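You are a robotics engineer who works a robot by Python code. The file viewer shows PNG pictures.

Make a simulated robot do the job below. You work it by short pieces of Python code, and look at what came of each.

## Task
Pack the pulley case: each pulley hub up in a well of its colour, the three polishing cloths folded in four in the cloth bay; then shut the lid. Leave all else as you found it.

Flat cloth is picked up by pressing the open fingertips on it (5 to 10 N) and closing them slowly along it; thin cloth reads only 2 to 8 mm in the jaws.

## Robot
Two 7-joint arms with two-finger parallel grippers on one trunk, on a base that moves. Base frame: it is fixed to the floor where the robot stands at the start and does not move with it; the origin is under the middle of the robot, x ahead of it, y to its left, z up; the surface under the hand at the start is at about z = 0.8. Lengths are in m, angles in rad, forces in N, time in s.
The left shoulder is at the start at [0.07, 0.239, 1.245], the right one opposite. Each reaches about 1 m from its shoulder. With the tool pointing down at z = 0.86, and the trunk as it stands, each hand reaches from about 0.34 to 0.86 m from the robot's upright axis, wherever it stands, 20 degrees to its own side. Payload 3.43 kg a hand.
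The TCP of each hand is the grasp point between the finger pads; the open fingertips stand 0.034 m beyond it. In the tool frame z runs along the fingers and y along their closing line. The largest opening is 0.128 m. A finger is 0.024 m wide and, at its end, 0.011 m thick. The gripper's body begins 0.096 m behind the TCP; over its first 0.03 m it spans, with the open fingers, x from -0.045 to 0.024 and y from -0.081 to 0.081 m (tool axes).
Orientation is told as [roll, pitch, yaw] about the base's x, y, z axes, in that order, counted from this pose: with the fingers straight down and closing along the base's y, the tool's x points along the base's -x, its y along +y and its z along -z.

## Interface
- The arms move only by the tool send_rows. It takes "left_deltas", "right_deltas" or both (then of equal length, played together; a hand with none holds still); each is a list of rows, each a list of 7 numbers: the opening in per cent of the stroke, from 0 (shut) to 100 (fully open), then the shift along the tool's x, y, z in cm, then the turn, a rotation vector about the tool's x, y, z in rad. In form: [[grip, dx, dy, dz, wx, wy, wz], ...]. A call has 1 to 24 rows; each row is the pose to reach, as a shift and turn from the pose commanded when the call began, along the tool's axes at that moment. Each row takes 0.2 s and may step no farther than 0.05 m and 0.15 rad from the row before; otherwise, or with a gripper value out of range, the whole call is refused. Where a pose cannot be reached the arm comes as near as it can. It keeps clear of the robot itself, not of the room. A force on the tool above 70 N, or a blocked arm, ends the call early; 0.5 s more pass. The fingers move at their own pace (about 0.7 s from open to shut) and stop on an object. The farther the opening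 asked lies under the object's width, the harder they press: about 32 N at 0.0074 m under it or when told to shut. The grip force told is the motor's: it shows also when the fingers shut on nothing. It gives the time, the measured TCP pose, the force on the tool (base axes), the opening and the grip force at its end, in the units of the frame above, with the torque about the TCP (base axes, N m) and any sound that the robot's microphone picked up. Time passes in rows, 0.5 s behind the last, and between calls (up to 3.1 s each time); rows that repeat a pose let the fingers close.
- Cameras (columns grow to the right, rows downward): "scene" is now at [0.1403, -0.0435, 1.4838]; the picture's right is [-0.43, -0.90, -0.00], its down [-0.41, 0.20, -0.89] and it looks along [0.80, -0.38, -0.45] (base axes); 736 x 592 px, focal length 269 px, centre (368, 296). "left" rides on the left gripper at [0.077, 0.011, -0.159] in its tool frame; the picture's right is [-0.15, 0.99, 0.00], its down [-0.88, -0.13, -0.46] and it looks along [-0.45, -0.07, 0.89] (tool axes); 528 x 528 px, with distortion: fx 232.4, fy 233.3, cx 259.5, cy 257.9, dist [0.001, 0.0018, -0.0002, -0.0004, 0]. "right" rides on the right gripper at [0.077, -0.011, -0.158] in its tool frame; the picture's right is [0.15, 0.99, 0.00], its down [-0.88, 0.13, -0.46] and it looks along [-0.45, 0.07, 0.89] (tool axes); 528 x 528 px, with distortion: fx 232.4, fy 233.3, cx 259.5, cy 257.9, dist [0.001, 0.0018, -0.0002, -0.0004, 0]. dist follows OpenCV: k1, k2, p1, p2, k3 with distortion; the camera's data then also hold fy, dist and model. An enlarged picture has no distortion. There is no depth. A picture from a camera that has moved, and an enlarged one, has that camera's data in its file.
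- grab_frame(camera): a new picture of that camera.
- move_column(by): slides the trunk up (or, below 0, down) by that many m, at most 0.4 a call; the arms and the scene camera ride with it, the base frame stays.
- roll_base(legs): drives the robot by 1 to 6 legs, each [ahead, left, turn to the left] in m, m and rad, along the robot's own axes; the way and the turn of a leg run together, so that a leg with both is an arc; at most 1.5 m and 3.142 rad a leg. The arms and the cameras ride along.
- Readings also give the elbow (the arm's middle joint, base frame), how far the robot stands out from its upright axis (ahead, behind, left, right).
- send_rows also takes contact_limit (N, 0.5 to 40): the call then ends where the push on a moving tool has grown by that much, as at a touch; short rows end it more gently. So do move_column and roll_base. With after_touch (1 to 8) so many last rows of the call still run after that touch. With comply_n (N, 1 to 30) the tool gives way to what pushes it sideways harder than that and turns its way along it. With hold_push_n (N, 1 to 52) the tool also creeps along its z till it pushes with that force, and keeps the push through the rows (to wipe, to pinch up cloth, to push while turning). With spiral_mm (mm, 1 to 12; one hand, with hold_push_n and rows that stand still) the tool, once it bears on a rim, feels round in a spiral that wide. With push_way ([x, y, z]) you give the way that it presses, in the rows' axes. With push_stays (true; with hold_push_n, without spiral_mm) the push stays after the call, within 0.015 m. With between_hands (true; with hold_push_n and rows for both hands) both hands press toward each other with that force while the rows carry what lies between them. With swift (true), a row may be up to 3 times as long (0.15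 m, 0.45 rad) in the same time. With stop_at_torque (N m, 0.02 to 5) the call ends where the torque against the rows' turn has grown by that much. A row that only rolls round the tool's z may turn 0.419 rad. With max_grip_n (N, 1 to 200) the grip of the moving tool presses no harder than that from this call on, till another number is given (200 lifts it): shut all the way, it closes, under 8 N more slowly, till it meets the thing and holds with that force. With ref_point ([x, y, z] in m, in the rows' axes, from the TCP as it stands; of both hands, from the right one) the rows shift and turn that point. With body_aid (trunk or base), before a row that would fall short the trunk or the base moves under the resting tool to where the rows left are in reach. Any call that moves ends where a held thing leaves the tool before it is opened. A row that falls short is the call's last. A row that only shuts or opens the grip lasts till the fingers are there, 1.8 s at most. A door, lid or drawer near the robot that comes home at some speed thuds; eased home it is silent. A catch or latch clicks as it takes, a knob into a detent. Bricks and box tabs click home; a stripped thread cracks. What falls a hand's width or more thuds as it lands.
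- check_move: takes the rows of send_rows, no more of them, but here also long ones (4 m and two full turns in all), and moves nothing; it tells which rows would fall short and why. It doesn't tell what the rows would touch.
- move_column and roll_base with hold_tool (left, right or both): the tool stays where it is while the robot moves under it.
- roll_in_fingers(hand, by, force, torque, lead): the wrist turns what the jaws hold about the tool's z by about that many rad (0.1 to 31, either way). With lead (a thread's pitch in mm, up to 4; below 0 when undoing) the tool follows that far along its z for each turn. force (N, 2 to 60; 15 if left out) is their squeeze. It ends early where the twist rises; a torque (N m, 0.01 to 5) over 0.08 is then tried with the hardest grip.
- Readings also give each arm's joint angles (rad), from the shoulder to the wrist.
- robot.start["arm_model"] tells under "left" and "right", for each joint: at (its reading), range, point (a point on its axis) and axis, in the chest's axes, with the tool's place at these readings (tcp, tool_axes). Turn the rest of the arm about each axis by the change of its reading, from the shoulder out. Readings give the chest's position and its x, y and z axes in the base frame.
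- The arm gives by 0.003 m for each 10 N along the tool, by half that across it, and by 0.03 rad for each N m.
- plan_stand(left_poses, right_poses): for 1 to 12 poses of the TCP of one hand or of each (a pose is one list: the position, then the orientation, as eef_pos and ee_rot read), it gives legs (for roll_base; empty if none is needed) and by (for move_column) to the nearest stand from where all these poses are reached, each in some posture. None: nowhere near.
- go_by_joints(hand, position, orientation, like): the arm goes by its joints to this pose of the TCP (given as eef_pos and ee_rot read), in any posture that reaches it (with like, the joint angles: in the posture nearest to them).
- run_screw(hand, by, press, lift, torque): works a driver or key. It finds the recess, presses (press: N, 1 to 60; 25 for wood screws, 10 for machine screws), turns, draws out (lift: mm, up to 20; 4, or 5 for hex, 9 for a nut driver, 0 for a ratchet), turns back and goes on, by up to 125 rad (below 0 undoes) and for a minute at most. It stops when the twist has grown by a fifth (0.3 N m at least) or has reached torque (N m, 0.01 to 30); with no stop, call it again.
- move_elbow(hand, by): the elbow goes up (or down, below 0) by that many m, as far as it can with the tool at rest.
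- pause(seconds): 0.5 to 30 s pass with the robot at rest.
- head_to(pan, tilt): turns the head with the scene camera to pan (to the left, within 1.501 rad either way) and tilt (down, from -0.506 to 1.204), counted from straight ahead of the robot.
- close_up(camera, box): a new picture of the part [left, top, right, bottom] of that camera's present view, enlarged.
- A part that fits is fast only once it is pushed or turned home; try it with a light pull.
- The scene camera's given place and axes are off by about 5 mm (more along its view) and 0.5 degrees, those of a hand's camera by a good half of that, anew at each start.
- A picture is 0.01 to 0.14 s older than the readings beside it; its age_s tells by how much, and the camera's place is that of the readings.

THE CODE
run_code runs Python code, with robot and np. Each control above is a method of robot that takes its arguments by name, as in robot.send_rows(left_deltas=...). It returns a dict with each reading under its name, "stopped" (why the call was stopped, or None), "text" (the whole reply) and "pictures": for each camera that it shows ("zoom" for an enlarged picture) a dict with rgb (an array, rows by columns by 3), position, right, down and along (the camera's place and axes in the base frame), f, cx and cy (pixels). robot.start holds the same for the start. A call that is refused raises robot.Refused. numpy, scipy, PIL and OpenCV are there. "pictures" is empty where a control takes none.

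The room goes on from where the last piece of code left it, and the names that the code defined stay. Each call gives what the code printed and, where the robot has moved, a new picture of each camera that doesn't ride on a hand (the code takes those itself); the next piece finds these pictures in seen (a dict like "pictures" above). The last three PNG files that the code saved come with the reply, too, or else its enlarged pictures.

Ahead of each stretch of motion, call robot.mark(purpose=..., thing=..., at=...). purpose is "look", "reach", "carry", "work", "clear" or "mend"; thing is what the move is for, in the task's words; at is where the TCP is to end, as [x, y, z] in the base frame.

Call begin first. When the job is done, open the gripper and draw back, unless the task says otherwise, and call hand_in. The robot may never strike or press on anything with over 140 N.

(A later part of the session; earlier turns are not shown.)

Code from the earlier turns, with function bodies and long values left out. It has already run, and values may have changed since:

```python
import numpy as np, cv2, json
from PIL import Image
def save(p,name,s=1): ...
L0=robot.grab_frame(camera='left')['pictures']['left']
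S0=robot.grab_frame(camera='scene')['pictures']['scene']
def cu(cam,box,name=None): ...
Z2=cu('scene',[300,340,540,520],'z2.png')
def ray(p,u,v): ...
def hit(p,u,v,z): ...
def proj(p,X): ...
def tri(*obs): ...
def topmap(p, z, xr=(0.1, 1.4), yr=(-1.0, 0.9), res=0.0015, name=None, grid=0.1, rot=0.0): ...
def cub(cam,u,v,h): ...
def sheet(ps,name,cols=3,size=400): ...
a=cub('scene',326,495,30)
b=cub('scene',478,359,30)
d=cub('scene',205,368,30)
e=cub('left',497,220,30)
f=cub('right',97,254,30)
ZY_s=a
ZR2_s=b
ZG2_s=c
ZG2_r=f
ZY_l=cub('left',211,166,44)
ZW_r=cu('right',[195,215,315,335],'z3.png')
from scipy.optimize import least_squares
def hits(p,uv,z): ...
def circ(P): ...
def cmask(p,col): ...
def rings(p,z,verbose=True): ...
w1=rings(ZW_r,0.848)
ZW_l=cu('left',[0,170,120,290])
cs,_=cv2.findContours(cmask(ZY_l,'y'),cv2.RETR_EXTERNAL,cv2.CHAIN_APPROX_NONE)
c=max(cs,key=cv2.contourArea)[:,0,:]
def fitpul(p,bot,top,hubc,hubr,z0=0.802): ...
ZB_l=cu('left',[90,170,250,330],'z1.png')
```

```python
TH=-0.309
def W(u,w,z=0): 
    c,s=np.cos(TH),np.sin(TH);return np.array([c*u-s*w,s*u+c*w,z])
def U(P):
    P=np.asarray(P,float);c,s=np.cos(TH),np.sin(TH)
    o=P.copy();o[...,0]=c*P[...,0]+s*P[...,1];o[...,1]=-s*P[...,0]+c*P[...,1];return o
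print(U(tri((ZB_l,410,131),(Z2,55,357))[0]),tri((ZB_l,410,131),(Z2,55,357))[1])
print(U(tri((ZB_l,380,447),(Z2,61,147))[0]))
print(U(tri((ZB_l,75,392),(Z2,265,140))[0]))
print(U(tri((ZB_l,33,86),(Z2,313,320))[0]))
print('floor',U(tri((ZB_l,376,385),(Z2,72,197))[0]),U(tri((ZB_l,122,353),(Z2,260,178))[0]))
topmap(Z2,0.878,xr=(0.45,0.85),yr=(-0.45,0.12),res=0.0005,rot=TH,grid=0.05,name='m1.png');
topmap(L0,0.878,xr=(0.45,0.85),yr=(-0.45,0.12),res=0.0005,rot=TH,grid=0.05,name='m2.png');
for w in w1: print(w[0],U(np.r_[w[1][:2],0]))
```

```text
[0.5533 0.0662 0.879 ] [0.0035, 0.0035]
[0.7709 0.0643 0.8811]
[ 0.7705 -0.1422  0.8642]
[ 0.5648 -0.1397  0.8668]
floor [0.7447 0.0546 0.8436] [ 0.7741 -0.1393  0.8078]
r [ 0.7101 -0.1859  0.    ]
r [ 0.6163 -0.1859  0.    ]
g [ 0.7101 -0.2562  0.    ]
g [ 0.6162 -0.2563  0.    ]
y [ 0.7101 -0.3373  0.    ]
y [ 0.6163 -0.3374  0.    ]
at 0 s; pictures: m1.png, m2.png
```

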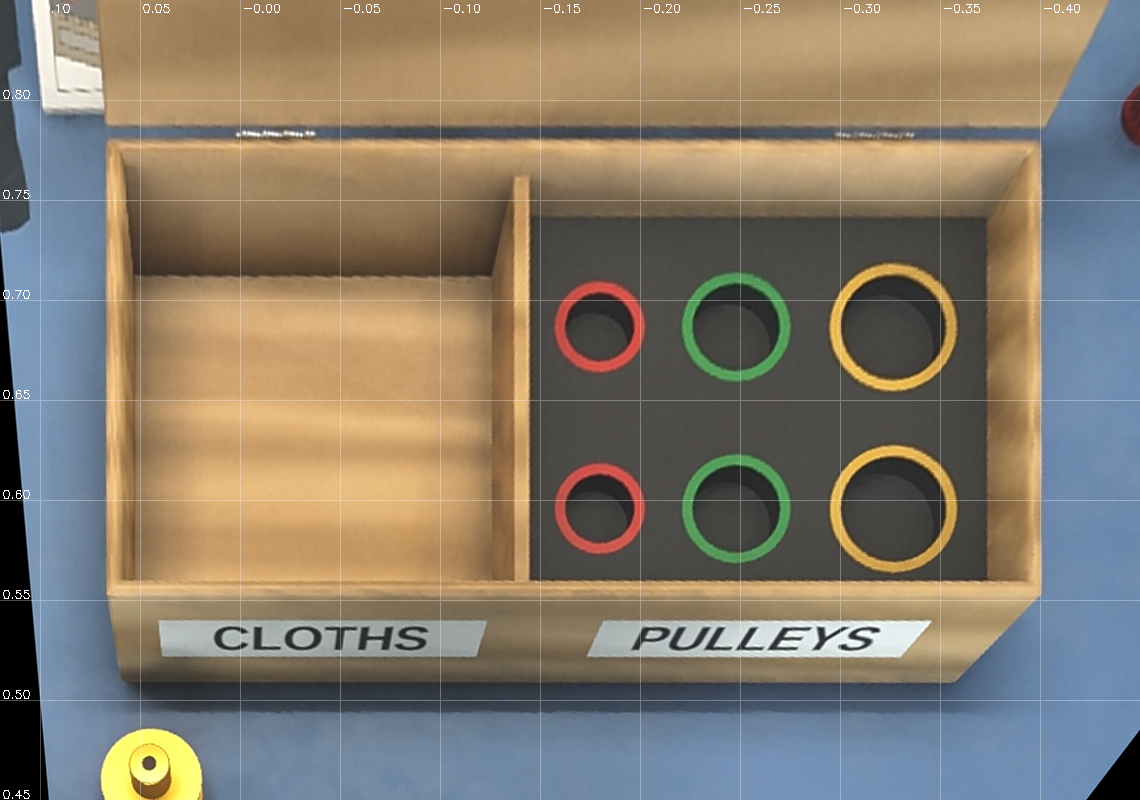

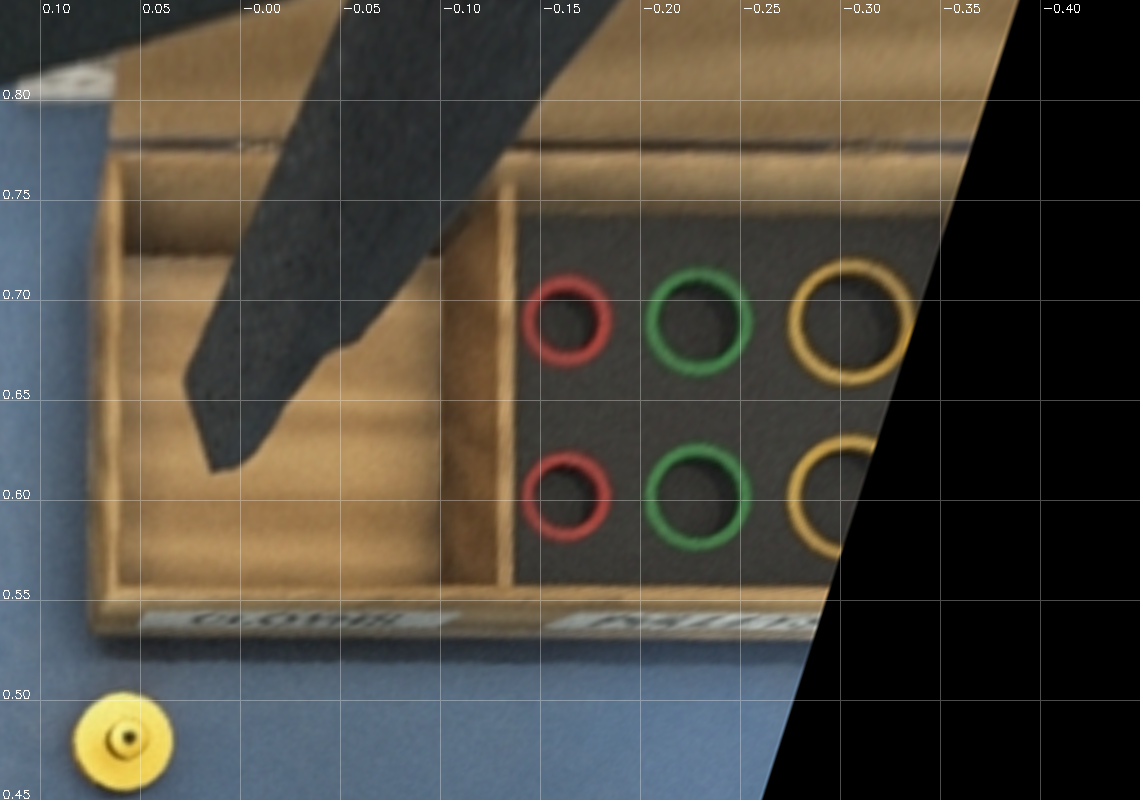

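```python
from scipy.spatial.transform import Rotation as Rot, Slerp
from scipy.interpolate import CubicSpline, PchipInterpolator
RD=np.diag([-1.,1,-1])
ST=dict(robot.start)
GR={'left':100.,'right':100.}
def upd(r,show=True):
    for k,v in r.items():
        if k not in('pictures',): ST[k]=v
    if show: status(r)
    return r
def status(r=None):
    r=r or ST
    if r.get('stopped'): print('STOPPED:',r['stopped'])
    for l in r.get('text','').split('\n'):
        if any(s in l.lower() for s in('sound','short','heard','click','thud','sank','spiral','mean','touch')): print('  >',l)
    for h in('left','right'):
        print(h[0],'uwz',U(ST[h+'_eef_pos']),'rpy',np.array(ST[h+'_ee_rot'])-[0,0,TH],'F',np.array(ST[h+'_ft_force']),'w',ST[h+'_width'],'gf',ST[h+'_gripper_force'])
def Rof(rpy): return Rot.from_euler('xyz',rpy).as_matrix()@RD
def RT(yaw=0,pitch=0,roll=0): # in table axes
    return Rot.from_euler('z',TH).as_matrix()@Rof([roll,pitch,yaw])
def rpy(R): return Rot.from_matrix(R@RD).as_euler('xyz')
def pose(h): return np.array(ST[h+'_eef_pos'],float),Rof(ST[h+'_ee_rot'])
def pct(wd): return float(np.clip(wd/0.128*100,0,100))
def torows(h,P,Rs,G):
    p0,R0_=pose(h)
    return [[float(g)]+list(100*(R0_.T@(p-p0)))+list(Rot.from_matrix(R0_.T@R).as_rotvec()) for p,R,g in zip(P,Rs,G)]
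def dense(h,wps,blend=0.04):
    # wps: list of (pos, R or None, grip or None); corners rounded
    p0,R0_=pose(h);P=[p0];Rs=[R0_];G=[GR[h]]
    for w in wps:
        P.append(np.array(w[0],float));Rs.append(Rs[-1] if len(w)<2 or w[1] is None else w[1]);G.append(G[-1] if len(w)<3 or w[2] is None else w[2])
    P=np.array(P)
    seg=[max(np.linalg.norm(P[i+1]-P[i]),Rot.from_matrix(Rs[i].T@Rs[i+1]).magnitude()/3,1e-4) for i in range(len(P)-1)]
    s=np.r_[0,np.cumsum(seg)];L=s[-1]
    sl=Slerp(s,Rot.from_matrix(np.array(Rs)))
    def fp(t):
        for i in range(1,len(P)-1):
            b=min(blend,seg[i-1]/2,seg[i]/2)
            if abs(t-s[i])<b:
                a=P[i]+(P[i-1]-P[i])*b/seg[i-1];c=P[i]+(P[i+1]-P[i])*b/seg[i];k=(t-s[i]+b)/(2*b)
                return (1-k)**2*a+2*k*(1-k)*P[i]+k*k*c
        return np.array([np.interp(t,s,P[:,j]) for j in range(3)])
    return L,fp,lambda t:sl(min(max(t,0),L)).as_matrix(),lambda t:np.interp(t,s,G)
def prof(n):
    k=np.arange(n)+0.5;ramp=min(3,n/2)
    v=np.minimum(1,np.minimum(k,n-k)/ramp+0.1);return np.cumsum(v)/v.sum()
def plan(left=None,right=None,step=0.042,n=None,blend=0.04):
    D={h:dense(h,w,blend) for h,w in(('left',left),('right',right)) if w}
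    L=max(d[0] for d in D.values())
    if n is None:
        n=1
        while np.diff(np.r_[0,prof(n)]).max()*L>step:n+=1
    f=prof(n)
    return {h:([d[1](t*d[0]) for t in f],[d[2](t*d[0]) for t in f],[d[3](t*d[0]) for t in f]) for h,d in D.items()}
def play(pl,show=True,**kw):
    n=len(next(iter(pl.values()))[0]);k=int(np.ceil(n/24));m=int(np.ceil(n/k))
    for i in range(0,n,m):
        a={h+'_deltas':torows(h,P[i:i+m],Rs[i:i+m],G[i:i+m]) for h,(P,Rs,G) in pl.items()}
        r=upd(robot.send_rows(**a,**kw),False)
        for h in pl: GR[h]=a[h+'_deltas'][-1][0]
        if r['stopped']:break
    if show:status(r)
    return r
def go(left=None,right=None,step=0.042,n=None,blend=0.04,show=True,**kw):
    return play(plan(left,right,step,n,blend),show,**kw)
def chk(left=None,right=None,n=16,blend=0.04):
    pl=plan(left,right,n=n,blend=blend)
    r=robot.check_move(**{h+'_deltas':torows(h,*v) for h,v in pl.items()});print(r['text']);return r
def grip(left=None,right=None,n=1,show=True,**kw):
    a={}
    for h,g in(('left',left),('right',right)):
        if g is not None: a[h+'_deltas']=[[g,0,0,0,0,0,0]]*n;GR[h]=g
    return upd(robot.send_rows(**a,**kw),show)
def mark(p,t,at): robot.mark(purpose=p,thing=t,at=[float(x) for x in at])
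def shot(cam,name=None,s=1):
    p=robot.grab_frame(camera=cam)['pictures'][cam]
    if name:save(p,name,s)
    return p
def zoomat(cam,X,h=44,name=None,p=None):
    p=p or shot(cam);u,v=proj(p,X)
    H,Wd=p['rgb'].shape[:2]
    u=float(np.clip(u,h,Wd-h));v=float(np.clip(v,h,H-h))
    return cu(cam,[int(u-h),int(v-h),int(u+h),int(v+h)],name)
mark('look','pulleys and cloths',ST['left_eef_pos'])
r=upd(robot.head_to(pan=0.25,tilt=0.75));print(r['text'])
S1=shot('scene','s.png',2)
a=zoomat('scene',[0.68,0.55,0.82],30,'z1.png')
```

```text
l uwz [0.503  0.1426 1.1325] rpy [0.002 0.    0.311] F [-0.2  0.2  0. ] w 0.1281 gf 0.1
r uwz [ 0.4685 -0.3393  1.1633] rpy [0.002 0.002 0.311] F [ 0.1 -0.2 -0.1] w 0.1281 gf 0.1
t: 1.5
left_eef_pos: [0.5226, -0.0171, 1.1325]
left_ee_rot: [0.002, 0.0, 0.002]
left_ft_force: [-0.2, 0.2, 0.0]
left_ft_torque: [-0.04, -0.03, 0.0]
left_width: 0.1281
left_gripper_force: 0.1
left_joint angles: [1.895, 0.264, -1.635, 1.805, -1.265, 1.52, -1.618]
left_elbow: [0.471, 0.32, 1.378]
right_eef_pos: [0.3431, -0.4657, 1.1633]
right_ee_rot: [0.002, 0.002, 0.002]
right_ft_force: [0.1, -0.2, -0.1]
right_ft_torque: [0.02, 0.01, -0.01]
right_width: 0.1281
right_gripper_force: 0.1
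right_joint angles: [2.391, 1.55, -1.869, 2.293, -1.196, 1.943, -2.33]
right_elbow: [0.104, -0.667, 1.268]
trunk travel left (down, up): [-0.725, 0.215]
robot x, y, heading: [-0.0026, 0.004, -0.004]
stands out: [0.58, 0.3, 0.38, 0.74]
chest position: [0.0039, -0.0023, 1.2447]
chest axes: [[1.0, 0.0, -0.0032], [0.0, 1.0, 0.0019], [0.0032, -0.0019, 1.0]]
head pan, tilt: [0.248, 0.75]
at 1 s; pictures: scene, s.png, z1.png
```

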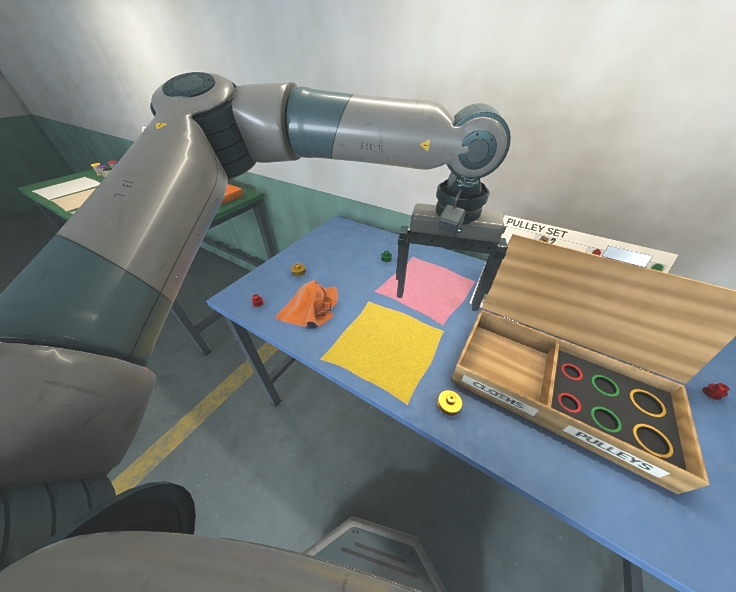

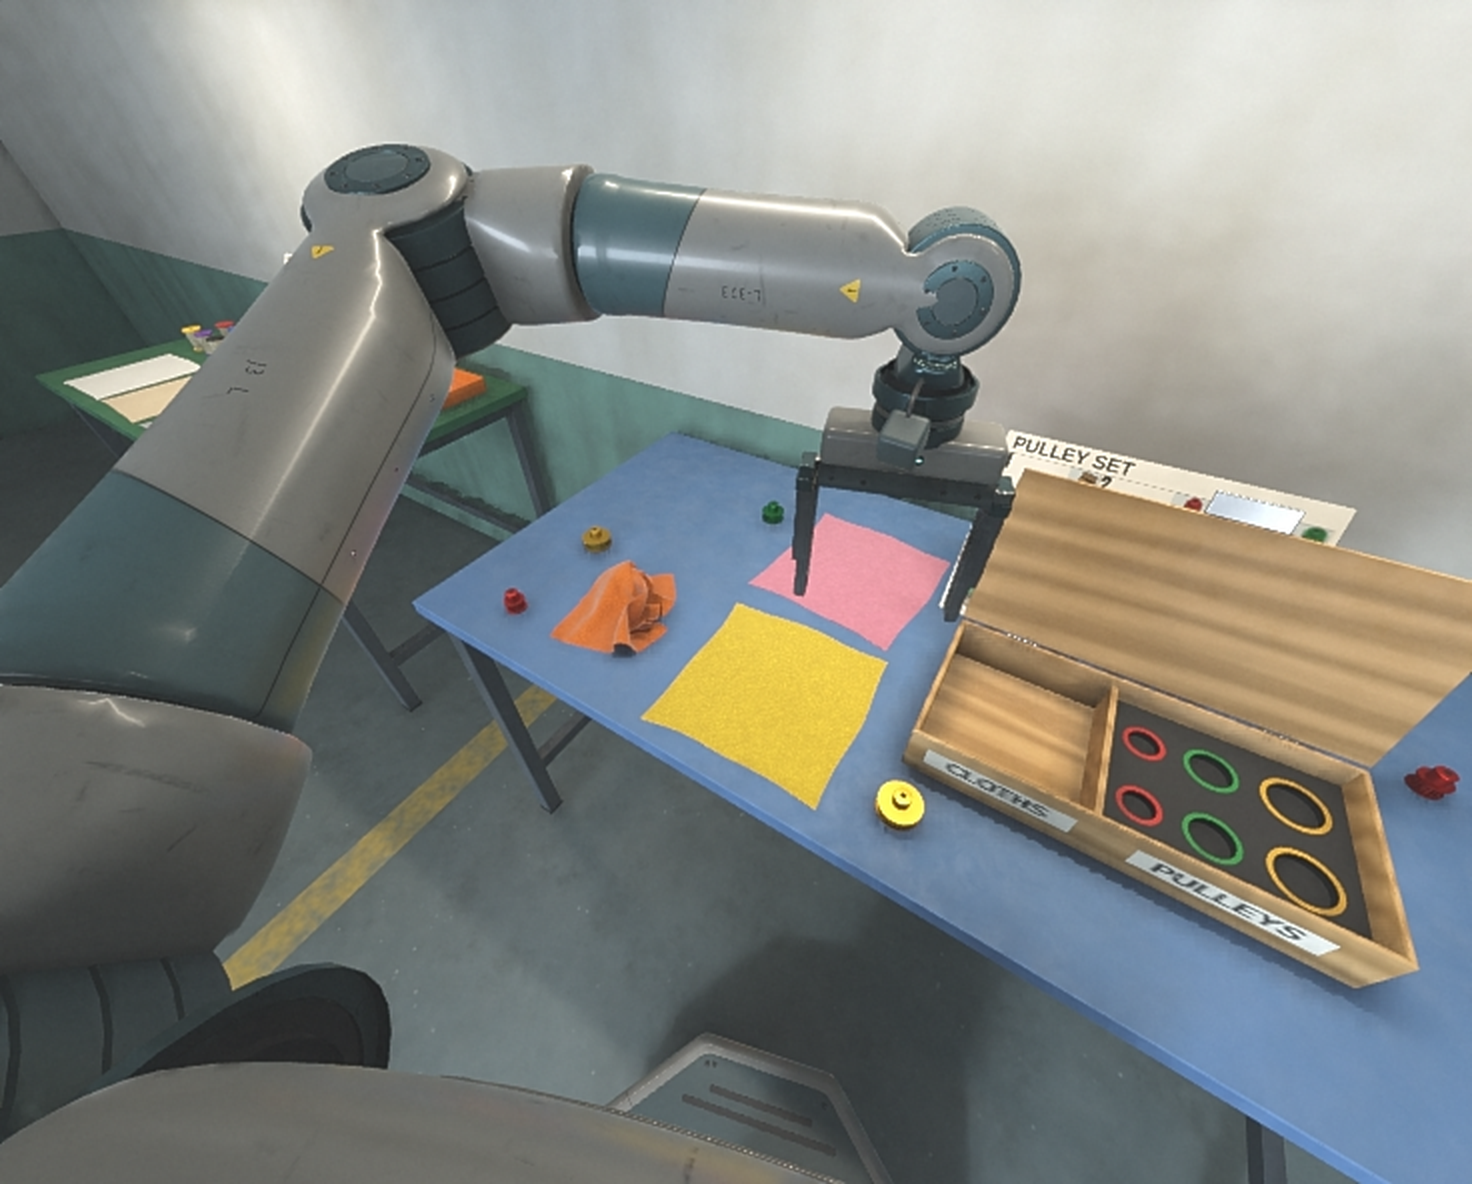

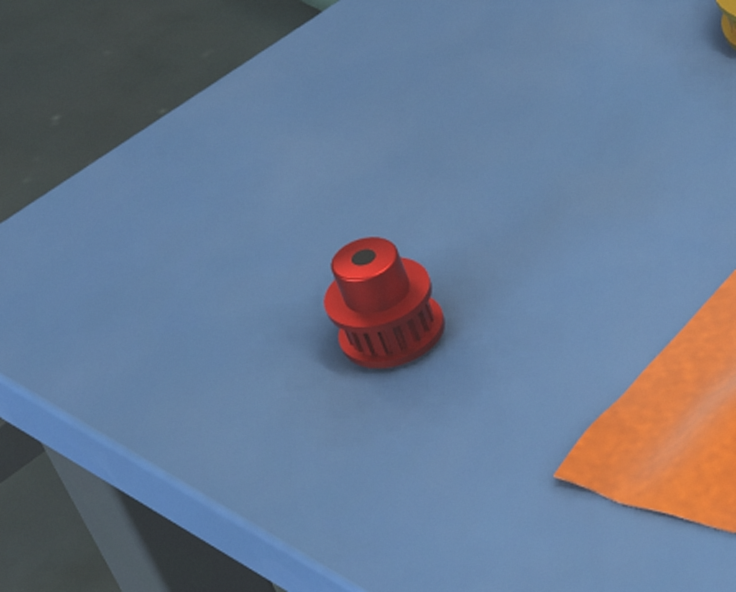

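```python
print('red1',hit(a,363.5,257.5,0.838),U(hit(a,363.5,257.5,0.838)))
print('y2',U(hit(S1,596/2,531/2,0.838)),'g1',U(hit(S1,773/2,504/2,0.838)))
def tool2w(h,q):
    p,R=pose(h);return p+np.asarray(q)@R.T
ims=[];FZ={}
for h in('left','right'):
    p=shot(h)
    for s in(-1,1):
        z=zoomat(h,tool2w(h,[0,s*0.064,0.03]),44,p=p);FZ[h,s]=z
        im=z['rgb'].copy()
        pts=proj(z,tool2w(h,[[0.012,s*.064,0.0],[0.012,s*.064,.034],[-0.012,s*.064,.034],[-0.012,s*.064,0.0]]))
        cv2.polylines(im,[np.int32(pts)],False,(255,0,0),1)
        pts=proj(z,tool2w(h,[[0.012,s*.064,.034],[0.012,s*.075,.034],[0.012,s*.075,0.0]]))
        cv2.polylines(im,[np.int32(pts)],False,(255,255,0),1)
        ims.append(np.clip((im/255.)**0.6*255,0,255).astype(np.uint8))
sheet(ims,'z1.png',cols=2,size=528)
```

```text
red1 [0.6844 0.55   0.838 ] [0.4847 0.7321 0.838 ]
y2 [0.6885 0.7287 0.838 ] g1 [0.9472 0.4846 0.838 ]
at 1 s; pictures: z1.png
```

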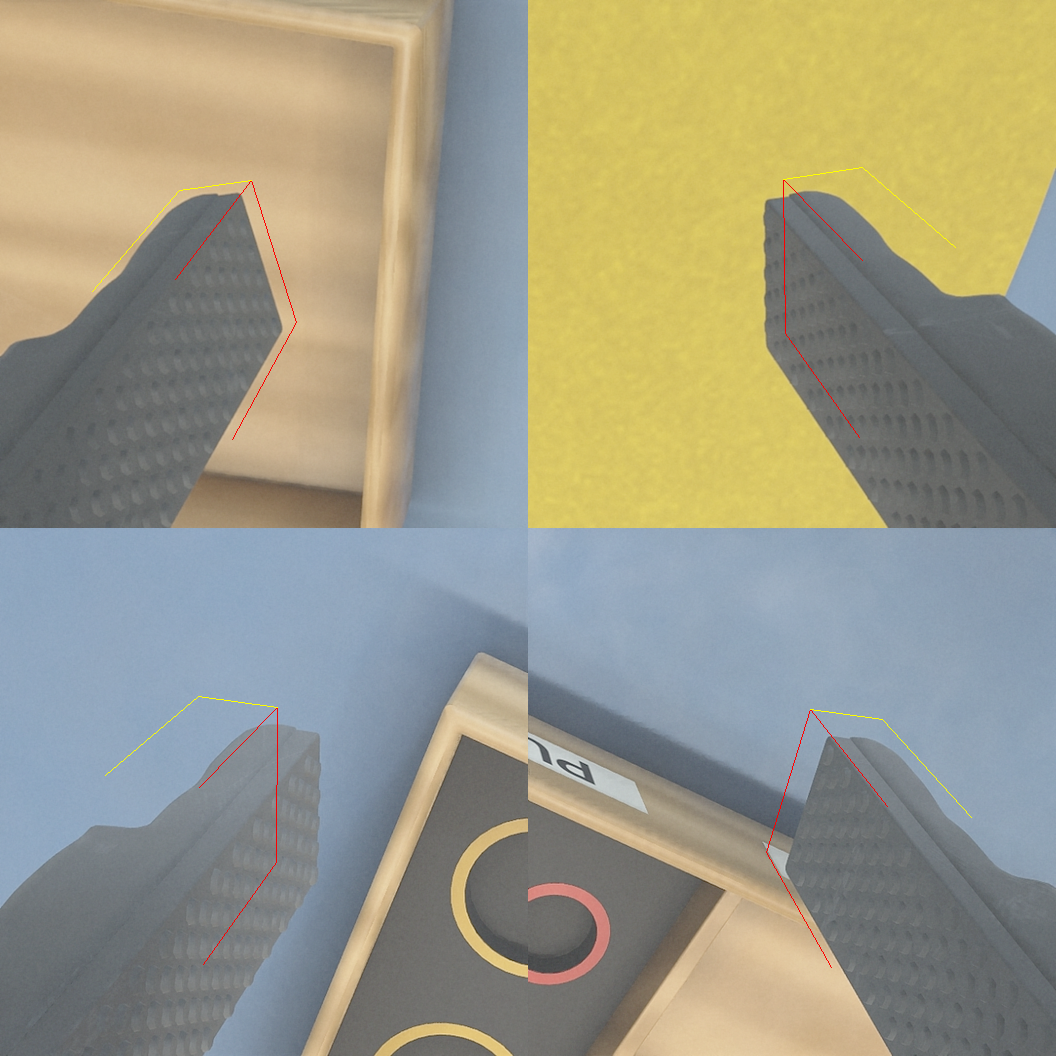

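```python
obs={'left':{-1:[(241,193),(283,331)],1:[(237,200),(239,347)]},'right':{-1:[(319,206),(318,352)],1:[(301,210),(257,340)]}}
CO={}
for h in obs:
    def f(q):
        o=[]
        for s in(-1,1):
            X=tool2w(h,np.array([[q[3],s*.064,.034],[-q[3],s*.064,.034]])-q[:3])
            o+=list((proj(FZ[h,s],X)-np.array(obs[h][s])).ravel())
        return o
    s=least_squares(f,[0,0,0,.012],x_scale=.001);print(h,s.x,s.fun);CO[h]=s.x[:3]
def fix(h,p):
    q=dict(p);q['position']=p['position']+pose(h)[1]@CO[h];return q
Lf=fix('left',ZW_l);Rf=fix('right',ZW_r)
for z in(0.842,0.845,0.848):
    print(z,[U(np.r_[w[1][:2],w[1][2]]) for w in rings(Lf,z,False)][:3]);print('   ',[U(np.r_[w[1][:2],w[1][2]]) for w in rings(Rf,z,False)][:3])
chk(left=[([0.684,0.55,0.93],Rof([0,0,0]),45)])
```

```text
left [ 0.002   0.0026 -0.0005  0.0116] [-0.561   3.374   1.326   1.6736 -0.5246 -2.9266 -0.1561 -1.9362]
right [ 0.0042 -0.0051 -0.0034  0.0115] [ 0.4742  2.9376 -1.0439  0.9289 -0.6296 -3.3835  1.2288 -0.6353]
0.842 [array([ 0.7112, -0.1859,  0.0182]), array([ 0.6157, -0.1854,  0.0182]), array([ 0.7109, -0.2573,  0.0231])]
    [array([ 0.7138, -0.1884,  0.0184]), array([ 0.6182, -0.1884,  0.0184]), array([ 0.7138, -0.2601,  0.0233])]
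0.845 [array([ 0.7093, -0.1838,  0.0181]), array([ 0.6144, -0.1833,  0.0181]), array([ 0.709 , -0.2547,  0.0229])]
    [array([ 0.7119, -0.1896,  0.0183]), array([ 0.6168, -0.1896,  0.0183]), array([ 0.7119, -0.2608,  0.0231])]
0.848 [array([ 0.7074, -0.1816,  0.0179]), array([ 0.6131, -0.1811,  0.018 ]), array([ 0.7071, -0.2521,  0.0228])]
    [array([ 0.7099, -0.1907,  0.0181]), array([ 0.6154, -0.1908,  0.0182]), array([ 0.7099, -0.2616,  0.023 ])]
every row is in reach
at 1 s; pictures: scene
```

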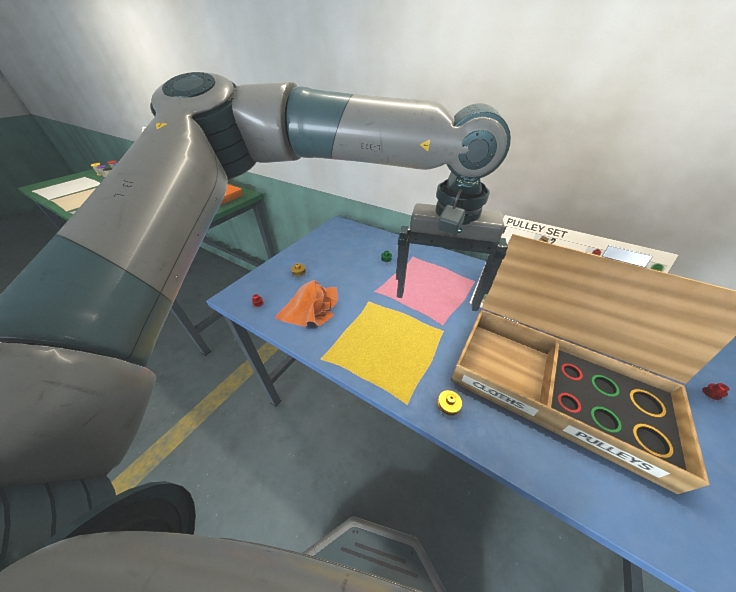

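```python
mark('reach','red pulley',[0.684,0.55,0.859])
go(left=[([0.684,0.55,0.98],Rof([0,0,0]),42),([0.684,0.55,0.905],None,42)],blend=0.07)
p=shot('left','l.png',2)
ZP=fix('left',zoomat('left',[0.684,0.55,0.825],44,'z1.png',p=p))
```

```text
l uwz [0.484  0.7323 0.9046] rpy [-0.003 -0.005  0.313] F [-0.1 -0.4  0.2] w 0.054 gf 0.1
r uwz [ 0.4684 -0.3385  1.1642] rpy [0.002 0.002 0.309] F [-0.1 -0.6  0. ] w 0.1281 gf 0.1
at 6 s; pictures: scene, l.png, z1.png
```

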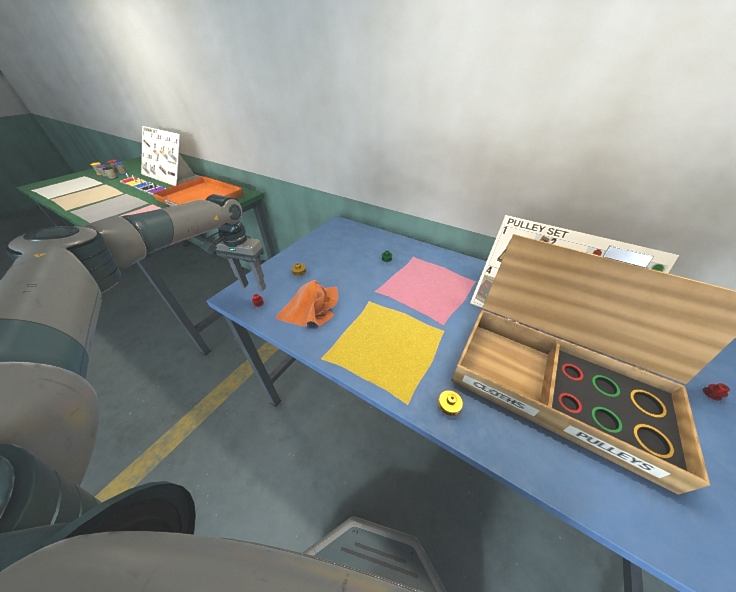

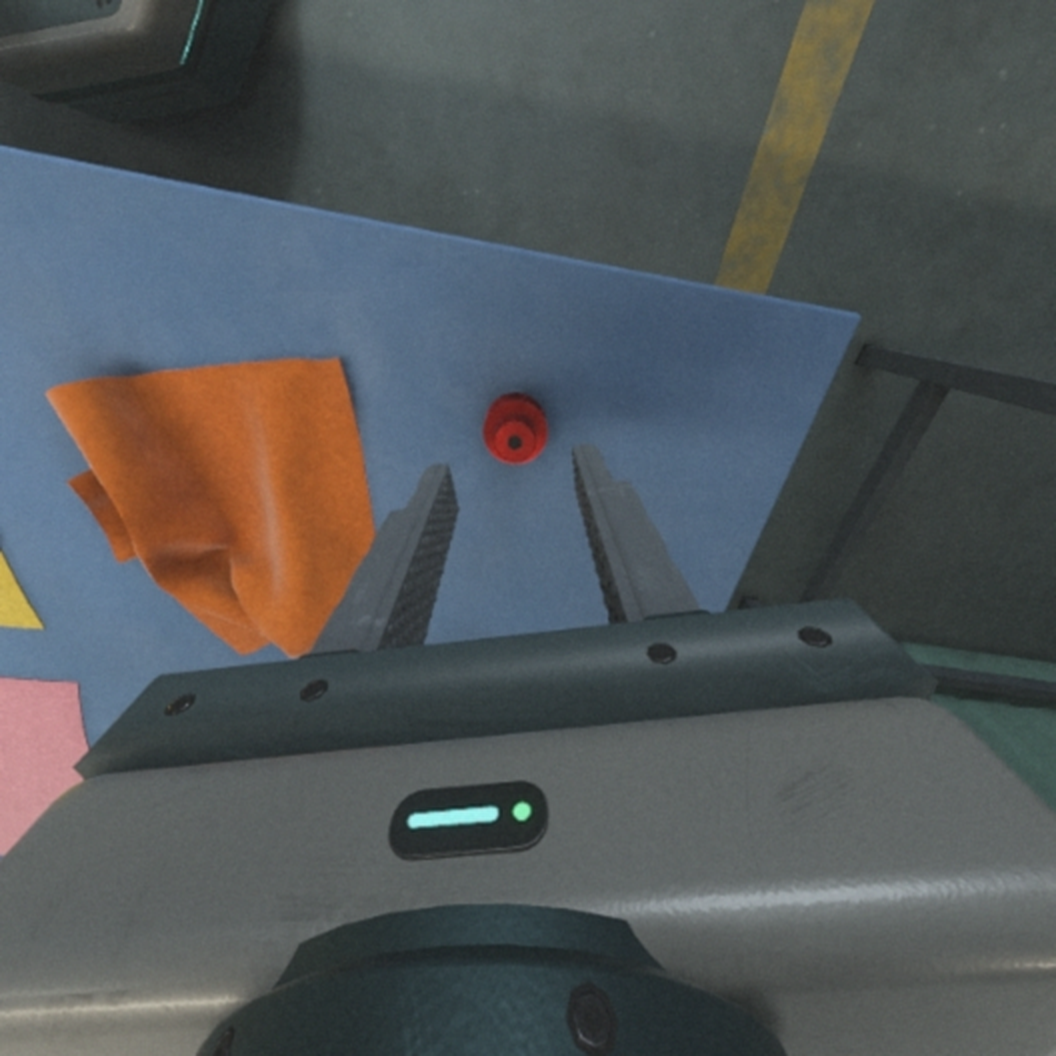

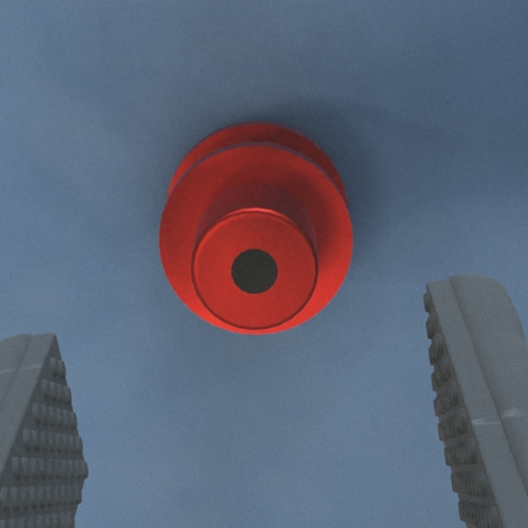

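```python
def bore(p,X,z,rad=60):
    # dark bore disc nearest to predicted place
    u,v=proj(p,X);h=cv2.cvtColor(cv2.GaussianBlur(p['rgb'],(3,3),0),cv2.COLOR_RGB2HSV).astype(int)
    m=((h[...,1]<85)&(h[...,2]<95)).astype(np.uint8)
    m=cv2.morphologyEx(m,cv2.MORPH_OPEN,np.ones((5,5),np.uint8))
    n,lab,st,ce=cv2.connectedComponentsWithStats(m)
    best=None
    for i in range(1,n):
        w_,h_,A=st[i,2],st[i,3],st[i,4]
        if 150<A<6000 and 0.6<w_/h_<1.6 and A/(w_*h_)>0.68:
            d=np.hypot(ce[i,0]-u,ce[i,1]-v)
            if best is None or d<best[0]:best=(d,ce[i]+.5,A)
    return hit(p,*best[1],z),best[1],best[2]
print(bore(ZP,[0.684,0.55,0.838],0.838))
Lc=fix('left',p);Lc1=Lc
L0f=dict(L0);L0f['position']=L0['position']+RD@CO['left']
ef=dict(e);ef['position']=e['position']+RD@CO['left']
zc=fix('left',zoomat('left',[0.635,0.456,0.802],44,'z2.png'))
print(tri((ef,(661-480)*528/480,(581-480)*528/480),(Lc,341/2,358/2)))
print(np.linalg.norm(np.diff(hits(ZP,[[159.5,240],[353.5,238]],0.822),axis=0)))
```

```text
(array([0.6779, 0.5514, 0.838 ]), array([254.5767, 271.36  ]), np.int32(1421))
(array([0.6323, 0.4622, 0.8007]), [0.0028, 0.0028])
0.03463356622367295
at 6 s; pictures: z2.png
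```

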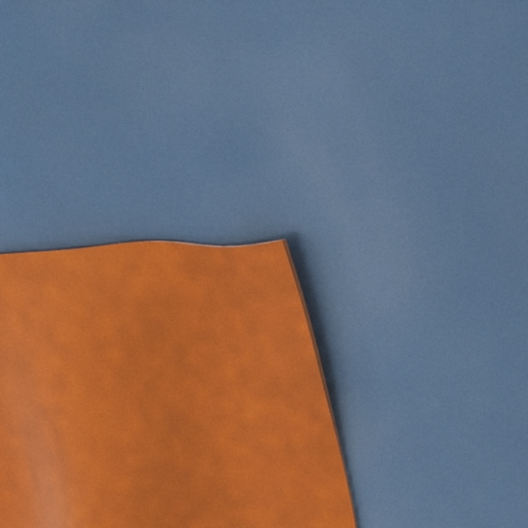

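```python
mark('reach','red pulley',[0.6775,0.5514,0.858])
go(left=[([0.6775,0.5514,0.88],Rof([0,0,0]),36),([0.6775,0.5514,0.858],None,32)],step=0.02)
ZP2=fix('left',zoomat('left',[0.678,0.551,0.825],44,'z1.png'))
b2=bore(ZP2,[0.678,0.551,0.838],0.836);print(b2, tri((ZP,254.58,271.36),(ZP2,*b2[1])))
grip(left=0,max_grip_n=25)
ZP3=fix('left',zoomat('left',[0.678,0.551,0.825],44,'z2.png'))
print(bore(ZP3,[0.678,0.551,0.838],0.836),pose('left')[0])
```

```text
> left hand out of reach, approached as far as the arm can: row 3 (row 3: joint 7 at its end (1 is at the shoulder); short by 0.004 m and 0.0 rad)
l uwz [0.4771 0.7312 0.8698] rpy [0.003 0.    0.305] F [0.1 0.2 0.4] w 0.0429 gf 0.1
r uwz [ 0.4684 -0.3384  1.1642] rpy [0.002 0.002 0.309] F [-0.1 -0.7  0.6] w 0.1281 gf 0.0
(array([0.6781, 0.5511, 0.836 ]), array([255.3548, 306.5878]), np.int32(1777)) (array([0.6798, 0.551 , 0.832 ]), [0.0001, 0.0001])
  > left_mean force: [0.16, 0.09, 0.88]
  > right_mean force: [-0.09, -0.44, 0.57]
l uwz [0.477  0.7315 0.8698] rpy [0.007 0.002 0.305] F [0.2 0.6 2.6] w 0.0205 gf 24.0
r uwz [ 0.4682 -0.3387  1.1642] rpy [0.002 0.002 0.309] F [-0.1 -0.3  0.6] w 0.1281 gf 0.1
(array([0.6783, 0.5517, 0.836 ]), array([257.0422, 306.8642]), np.int32(1859)) [0.6769 0.5518 0.8698]
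at 9 s; pictures: scene, z1.png, z2.png
```

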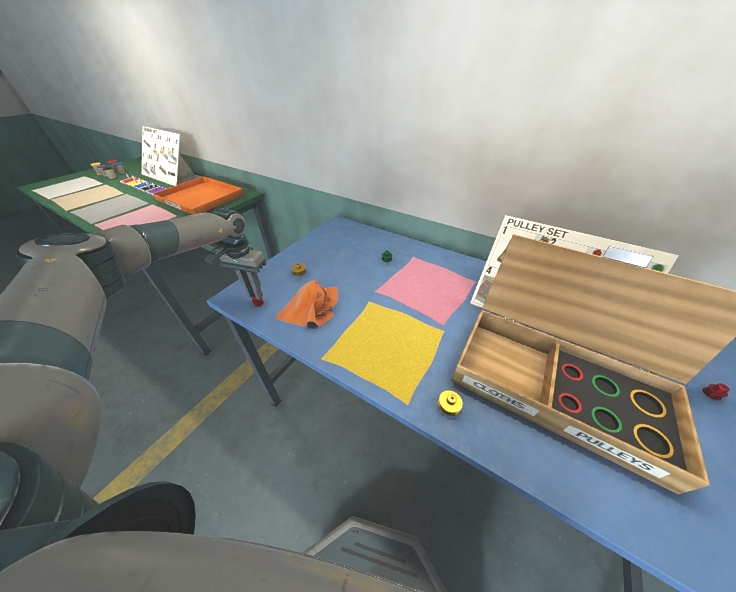

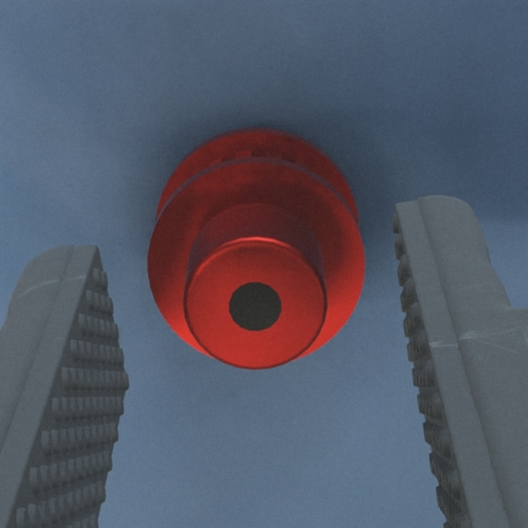

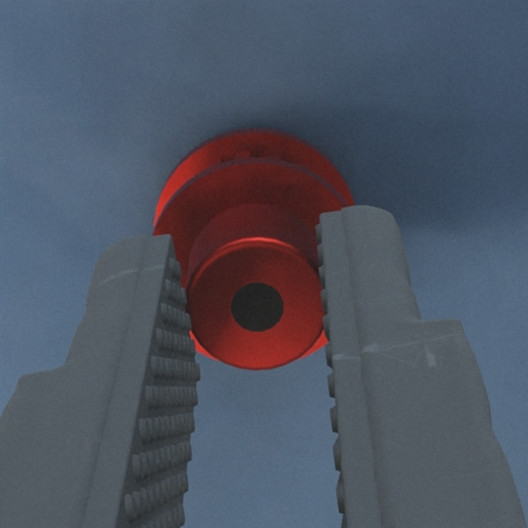

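```python
print(ST['left_joint angles'],ST['left_elbow'])
def checked(pl):
    n=len(next(iter(pl.values()))[0]);idx=np.unique(np.round(np.linspace(0,n-1,min(n,24))).astype(int))
    r=robot.check_move(**{h+'_deltas':torows(h,[v[0][i] for i in idx],[v[1][i] for i in idx],[v[2][i] for i in idx]) for h,v in pl.items()})
    return r['text']
def go(left=None,right=None,step=0.042,n=None,blend=0.04,show=True,force=False,**kw):
    pl=plan(left,right,step,n,blend)
    t=checked(pl)
    if 'every row is in reach' not in t:
        print(t)
        if not force: raise RuntimeError('not in reach')
    r=play(pl,show,**kw)
    if 'out of reach' in r['text'] and not force: raise RuntimeError('fell short')
    return r
chk(left=[([0.678,0.5517,0.858],Rof([0,0,0.35]),30)],n=4)
```

```text
[1.396, 0.93, -1.667, 1.068, -1.555, 1.312, -3.002] [0.347, 0.564, 1.193]
every row is in reach
at 9 s; pictures: scene
```

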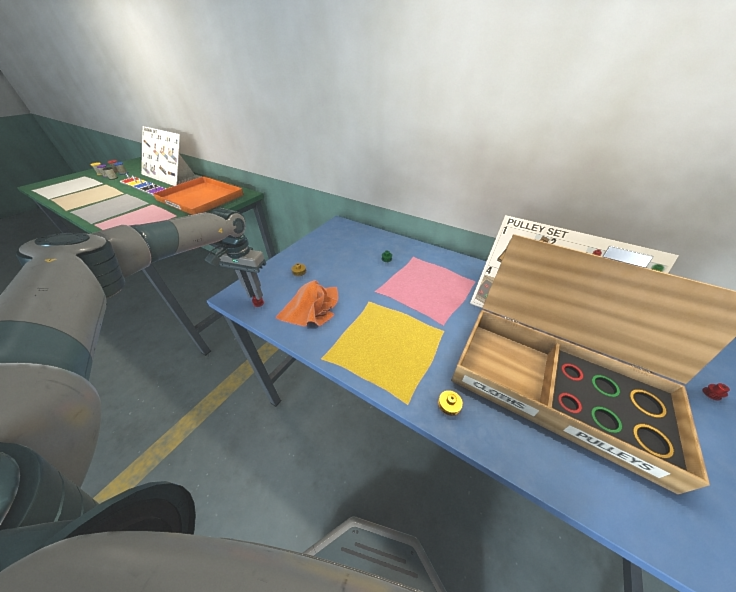

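```python
mark('mend','red pulley',[0.678,0.5517,0.858])
grip(left=27,show=False)
go(left=[([0.678,0.5517,0.858],Rof([0,0,0.35]),27)],n=4)
grip(left=0,max_grip_n=25)
ZP3=fix('left',zoomat('left',[0.678,0.551,0.825],44,'z2.png'))
print(bore(ZP3,[0.678,0.551,0.838],0.836),pose('left')[0],ST['left_joint angles'])
```

```text
l uwz [0.4776 0.7316 0.8584] rpy [ 0.    -0.005  0.66 ] F [ 0.2 -0.4  0.4] w 0.0346 gf 0.0
r uwz [ 0.4682 -0.3385  1.1642] rpy [0.002 0.002 0.309] F [ 0.1 -0.2  0.2] w 0.1281 gf 0.1
  > left_mean force: [0.22, -0.12, 0.44]
  > right_mean force: [-0.07, -0.4, 0.6]
l uwz [0.4777 0.7316 0.8582] rpy [-0.007 -0.002  0.662] F [0.3 0.2 0.7] w 0.0209 gf 24.1
r uwz [ 0.4683 -0.3385  1.1641] rpy [0.002 0.002 0.309] F [0.  0.  0.7] w 0.1281 gf 0.0
(array([0.6781, 0.5518, 0.836 ]), array([255.6565, 314.2808]), np.int32(2089)) [0.6776 0.5517 0.8582] [1.372, 0.927, -1.656, 1.051, -1.548, 1.292, -2.663]
at 11 s; pictures: scene, z2.png
```

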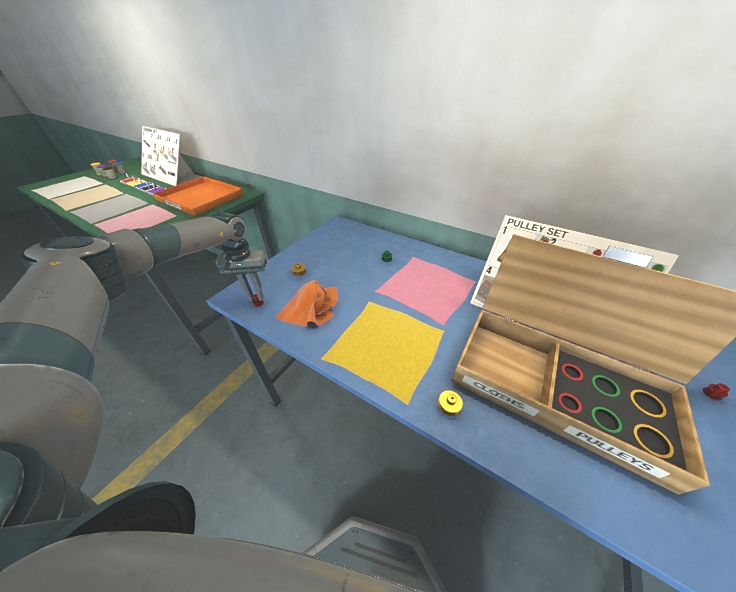

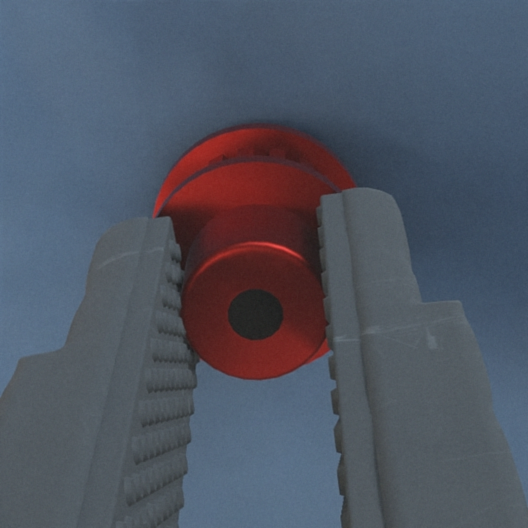

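```python
def drive(u,w,head=TH,**kw):
    x,y,th=ST['robot x, y, heading'];T=W(u,w)[:2]-[x,y];dth=head-th
    c,s=np.cos(th),np.sin(th);d=np.array([c*T[0]+s*T[1],-s*T[0]+c*T[1]])
    if abs(dth)>1e-3:
        V=np.array([[np.sin(dth),-(1-np.cos(dth))],[1-np.cos(dth),np.sin(dth)]])/dth;d=np.linalg.solve(V,d)
    r=upd(robot.roll_base(legs=[[float(d[0]),float(d[1]),float(dth)]],**kw))
    x,y,th=ST['robot x, y, heading'];print('base',U([x,y,0]),th-TH,'chest',U(ST['chest position']));return r
mark('carry','red pulley',W(0.71,-0.186,0.885))
go(left=[([0.678,0.5517,1.0],Rof([0,0,0.3]),0),([0.45,0.08,1.0],Rof([0,0,0.0]),0)],blend=0.1)
drive(0.15,-0.25)
upd(robot.head_to(pan=-0.1,tilt=0.8),False)
S2=shot('scene','s.png',2)
```

```text
l uwz [0.4048 0.214  0.9995] rpy [0.002 0.    0.309] F [ 0.3  0.2 -0.4] w 0.0209 gf 24.1
r uwz [ 0.4687 -0.3394  1.1637] rpy [0.002 0.002 0.309] F [ 0.  -0.8 -0.2] w 0.1281 gf 0.1
l uwz [ 0.6033 -0.1734  0.9991] rpy [0.002 0.    0.002] F [ 0.4  0.1 -0.3] w 0.0209 gf 24.2
r uwz [ 0.497  -0.7197  1.1641] rpy [0.002 0.002 0.002] F [ 0.2 -0.1  0.2] w 0.1281 gf 0.1
base [ 0.1527 -0.2547  0.    ] 0.0010000000000000009 chest [ 0.1568 -0.2561  1.2442]
at 21 s; pictures: scene, s.png
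```

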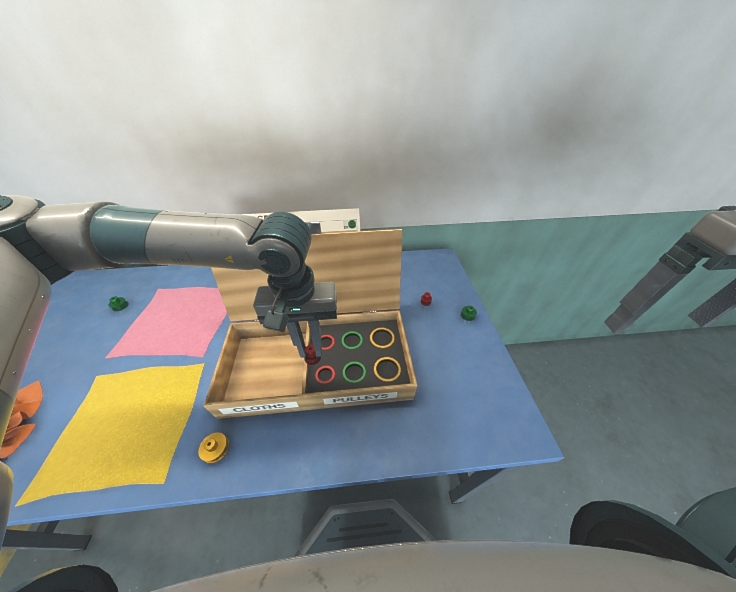

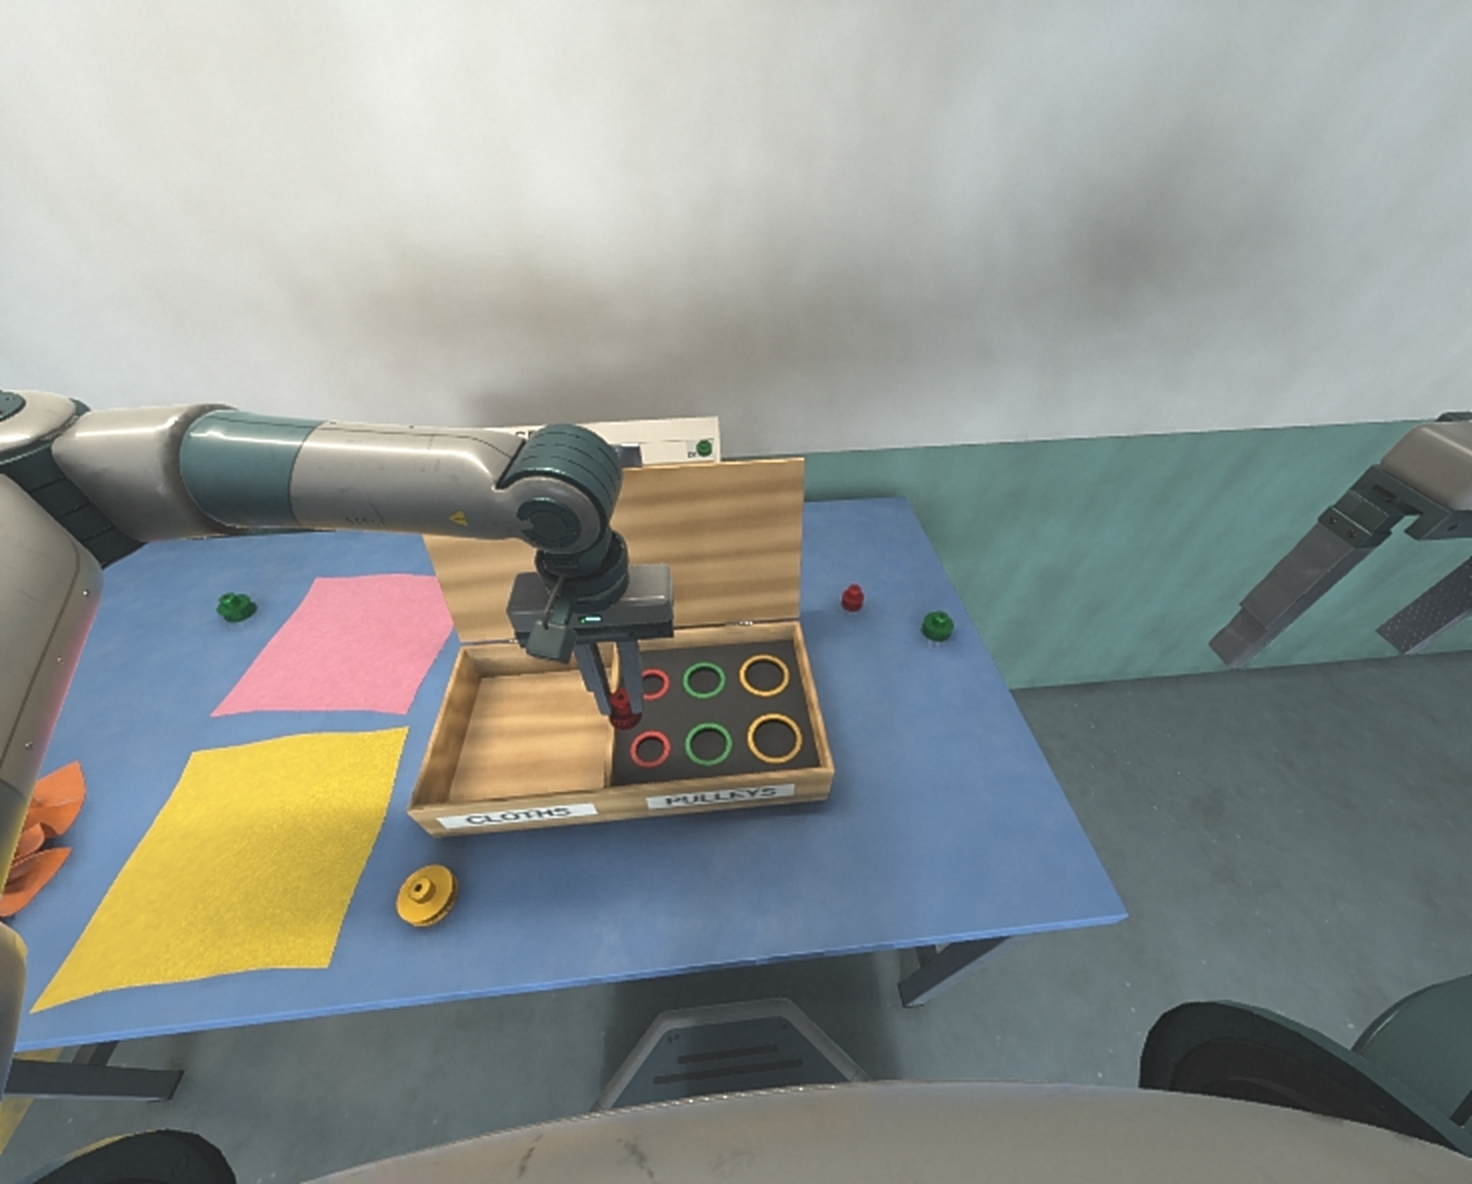

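```python
ZA=fix('left',zoomat('left',W(0.66,-0.25,0.841),70,'z1.png'))
for z in(0.838,0.841,0.844): print(z,[(w[0],U(np.r_[w[1][:2],w[1][2]])) for w in rings(ZA,z,False)])
zs=zoomat('scene',W(0.868,-0.512,0.82),30);print(U(bore(zs,W(0.868,-0.512,0.836),0.836)[0]) if 0 else '');save(zs,'z2.png')
print('r2',U(hit(S2,853/2,588/2,0.836)),'g2',U(hit(S2,941/2,616/2,0.836)))
chk(left=[(W(0.711,-0.186,0.935),RT(0),0)],right=[(W(0.864,-0.514,1.0),RT(-0.4),42),(W(0.864,-0.514,0.905),RT(-0.4),42),(W(0.864,-0.514,0.858),RT(-0.4),42)])
```

```text
0.838 [('g', array([ 0.6184, -0.2608,  0.0235])), ('y', array([ 0.7148, -0.3445,  0.0285]))]
0.841 [('g', array([ 0.6175, -0.2599,  0.0232])), ('y', array([ 0.713 , -0.3428,  0.0282]))]
0.844 [('g', array([ 0.6167, -0.2589,  0.023 ])), ('y', array([ 0.7112, -0.3411,  0.028 ]))]

r2 [ 0.8762 -0.5105  0.836 ] g2 [ 0.804  -0.6297  0.836 ]
every row is in reach
at 21 s; pictures: scene, z1.png, z2.png
```

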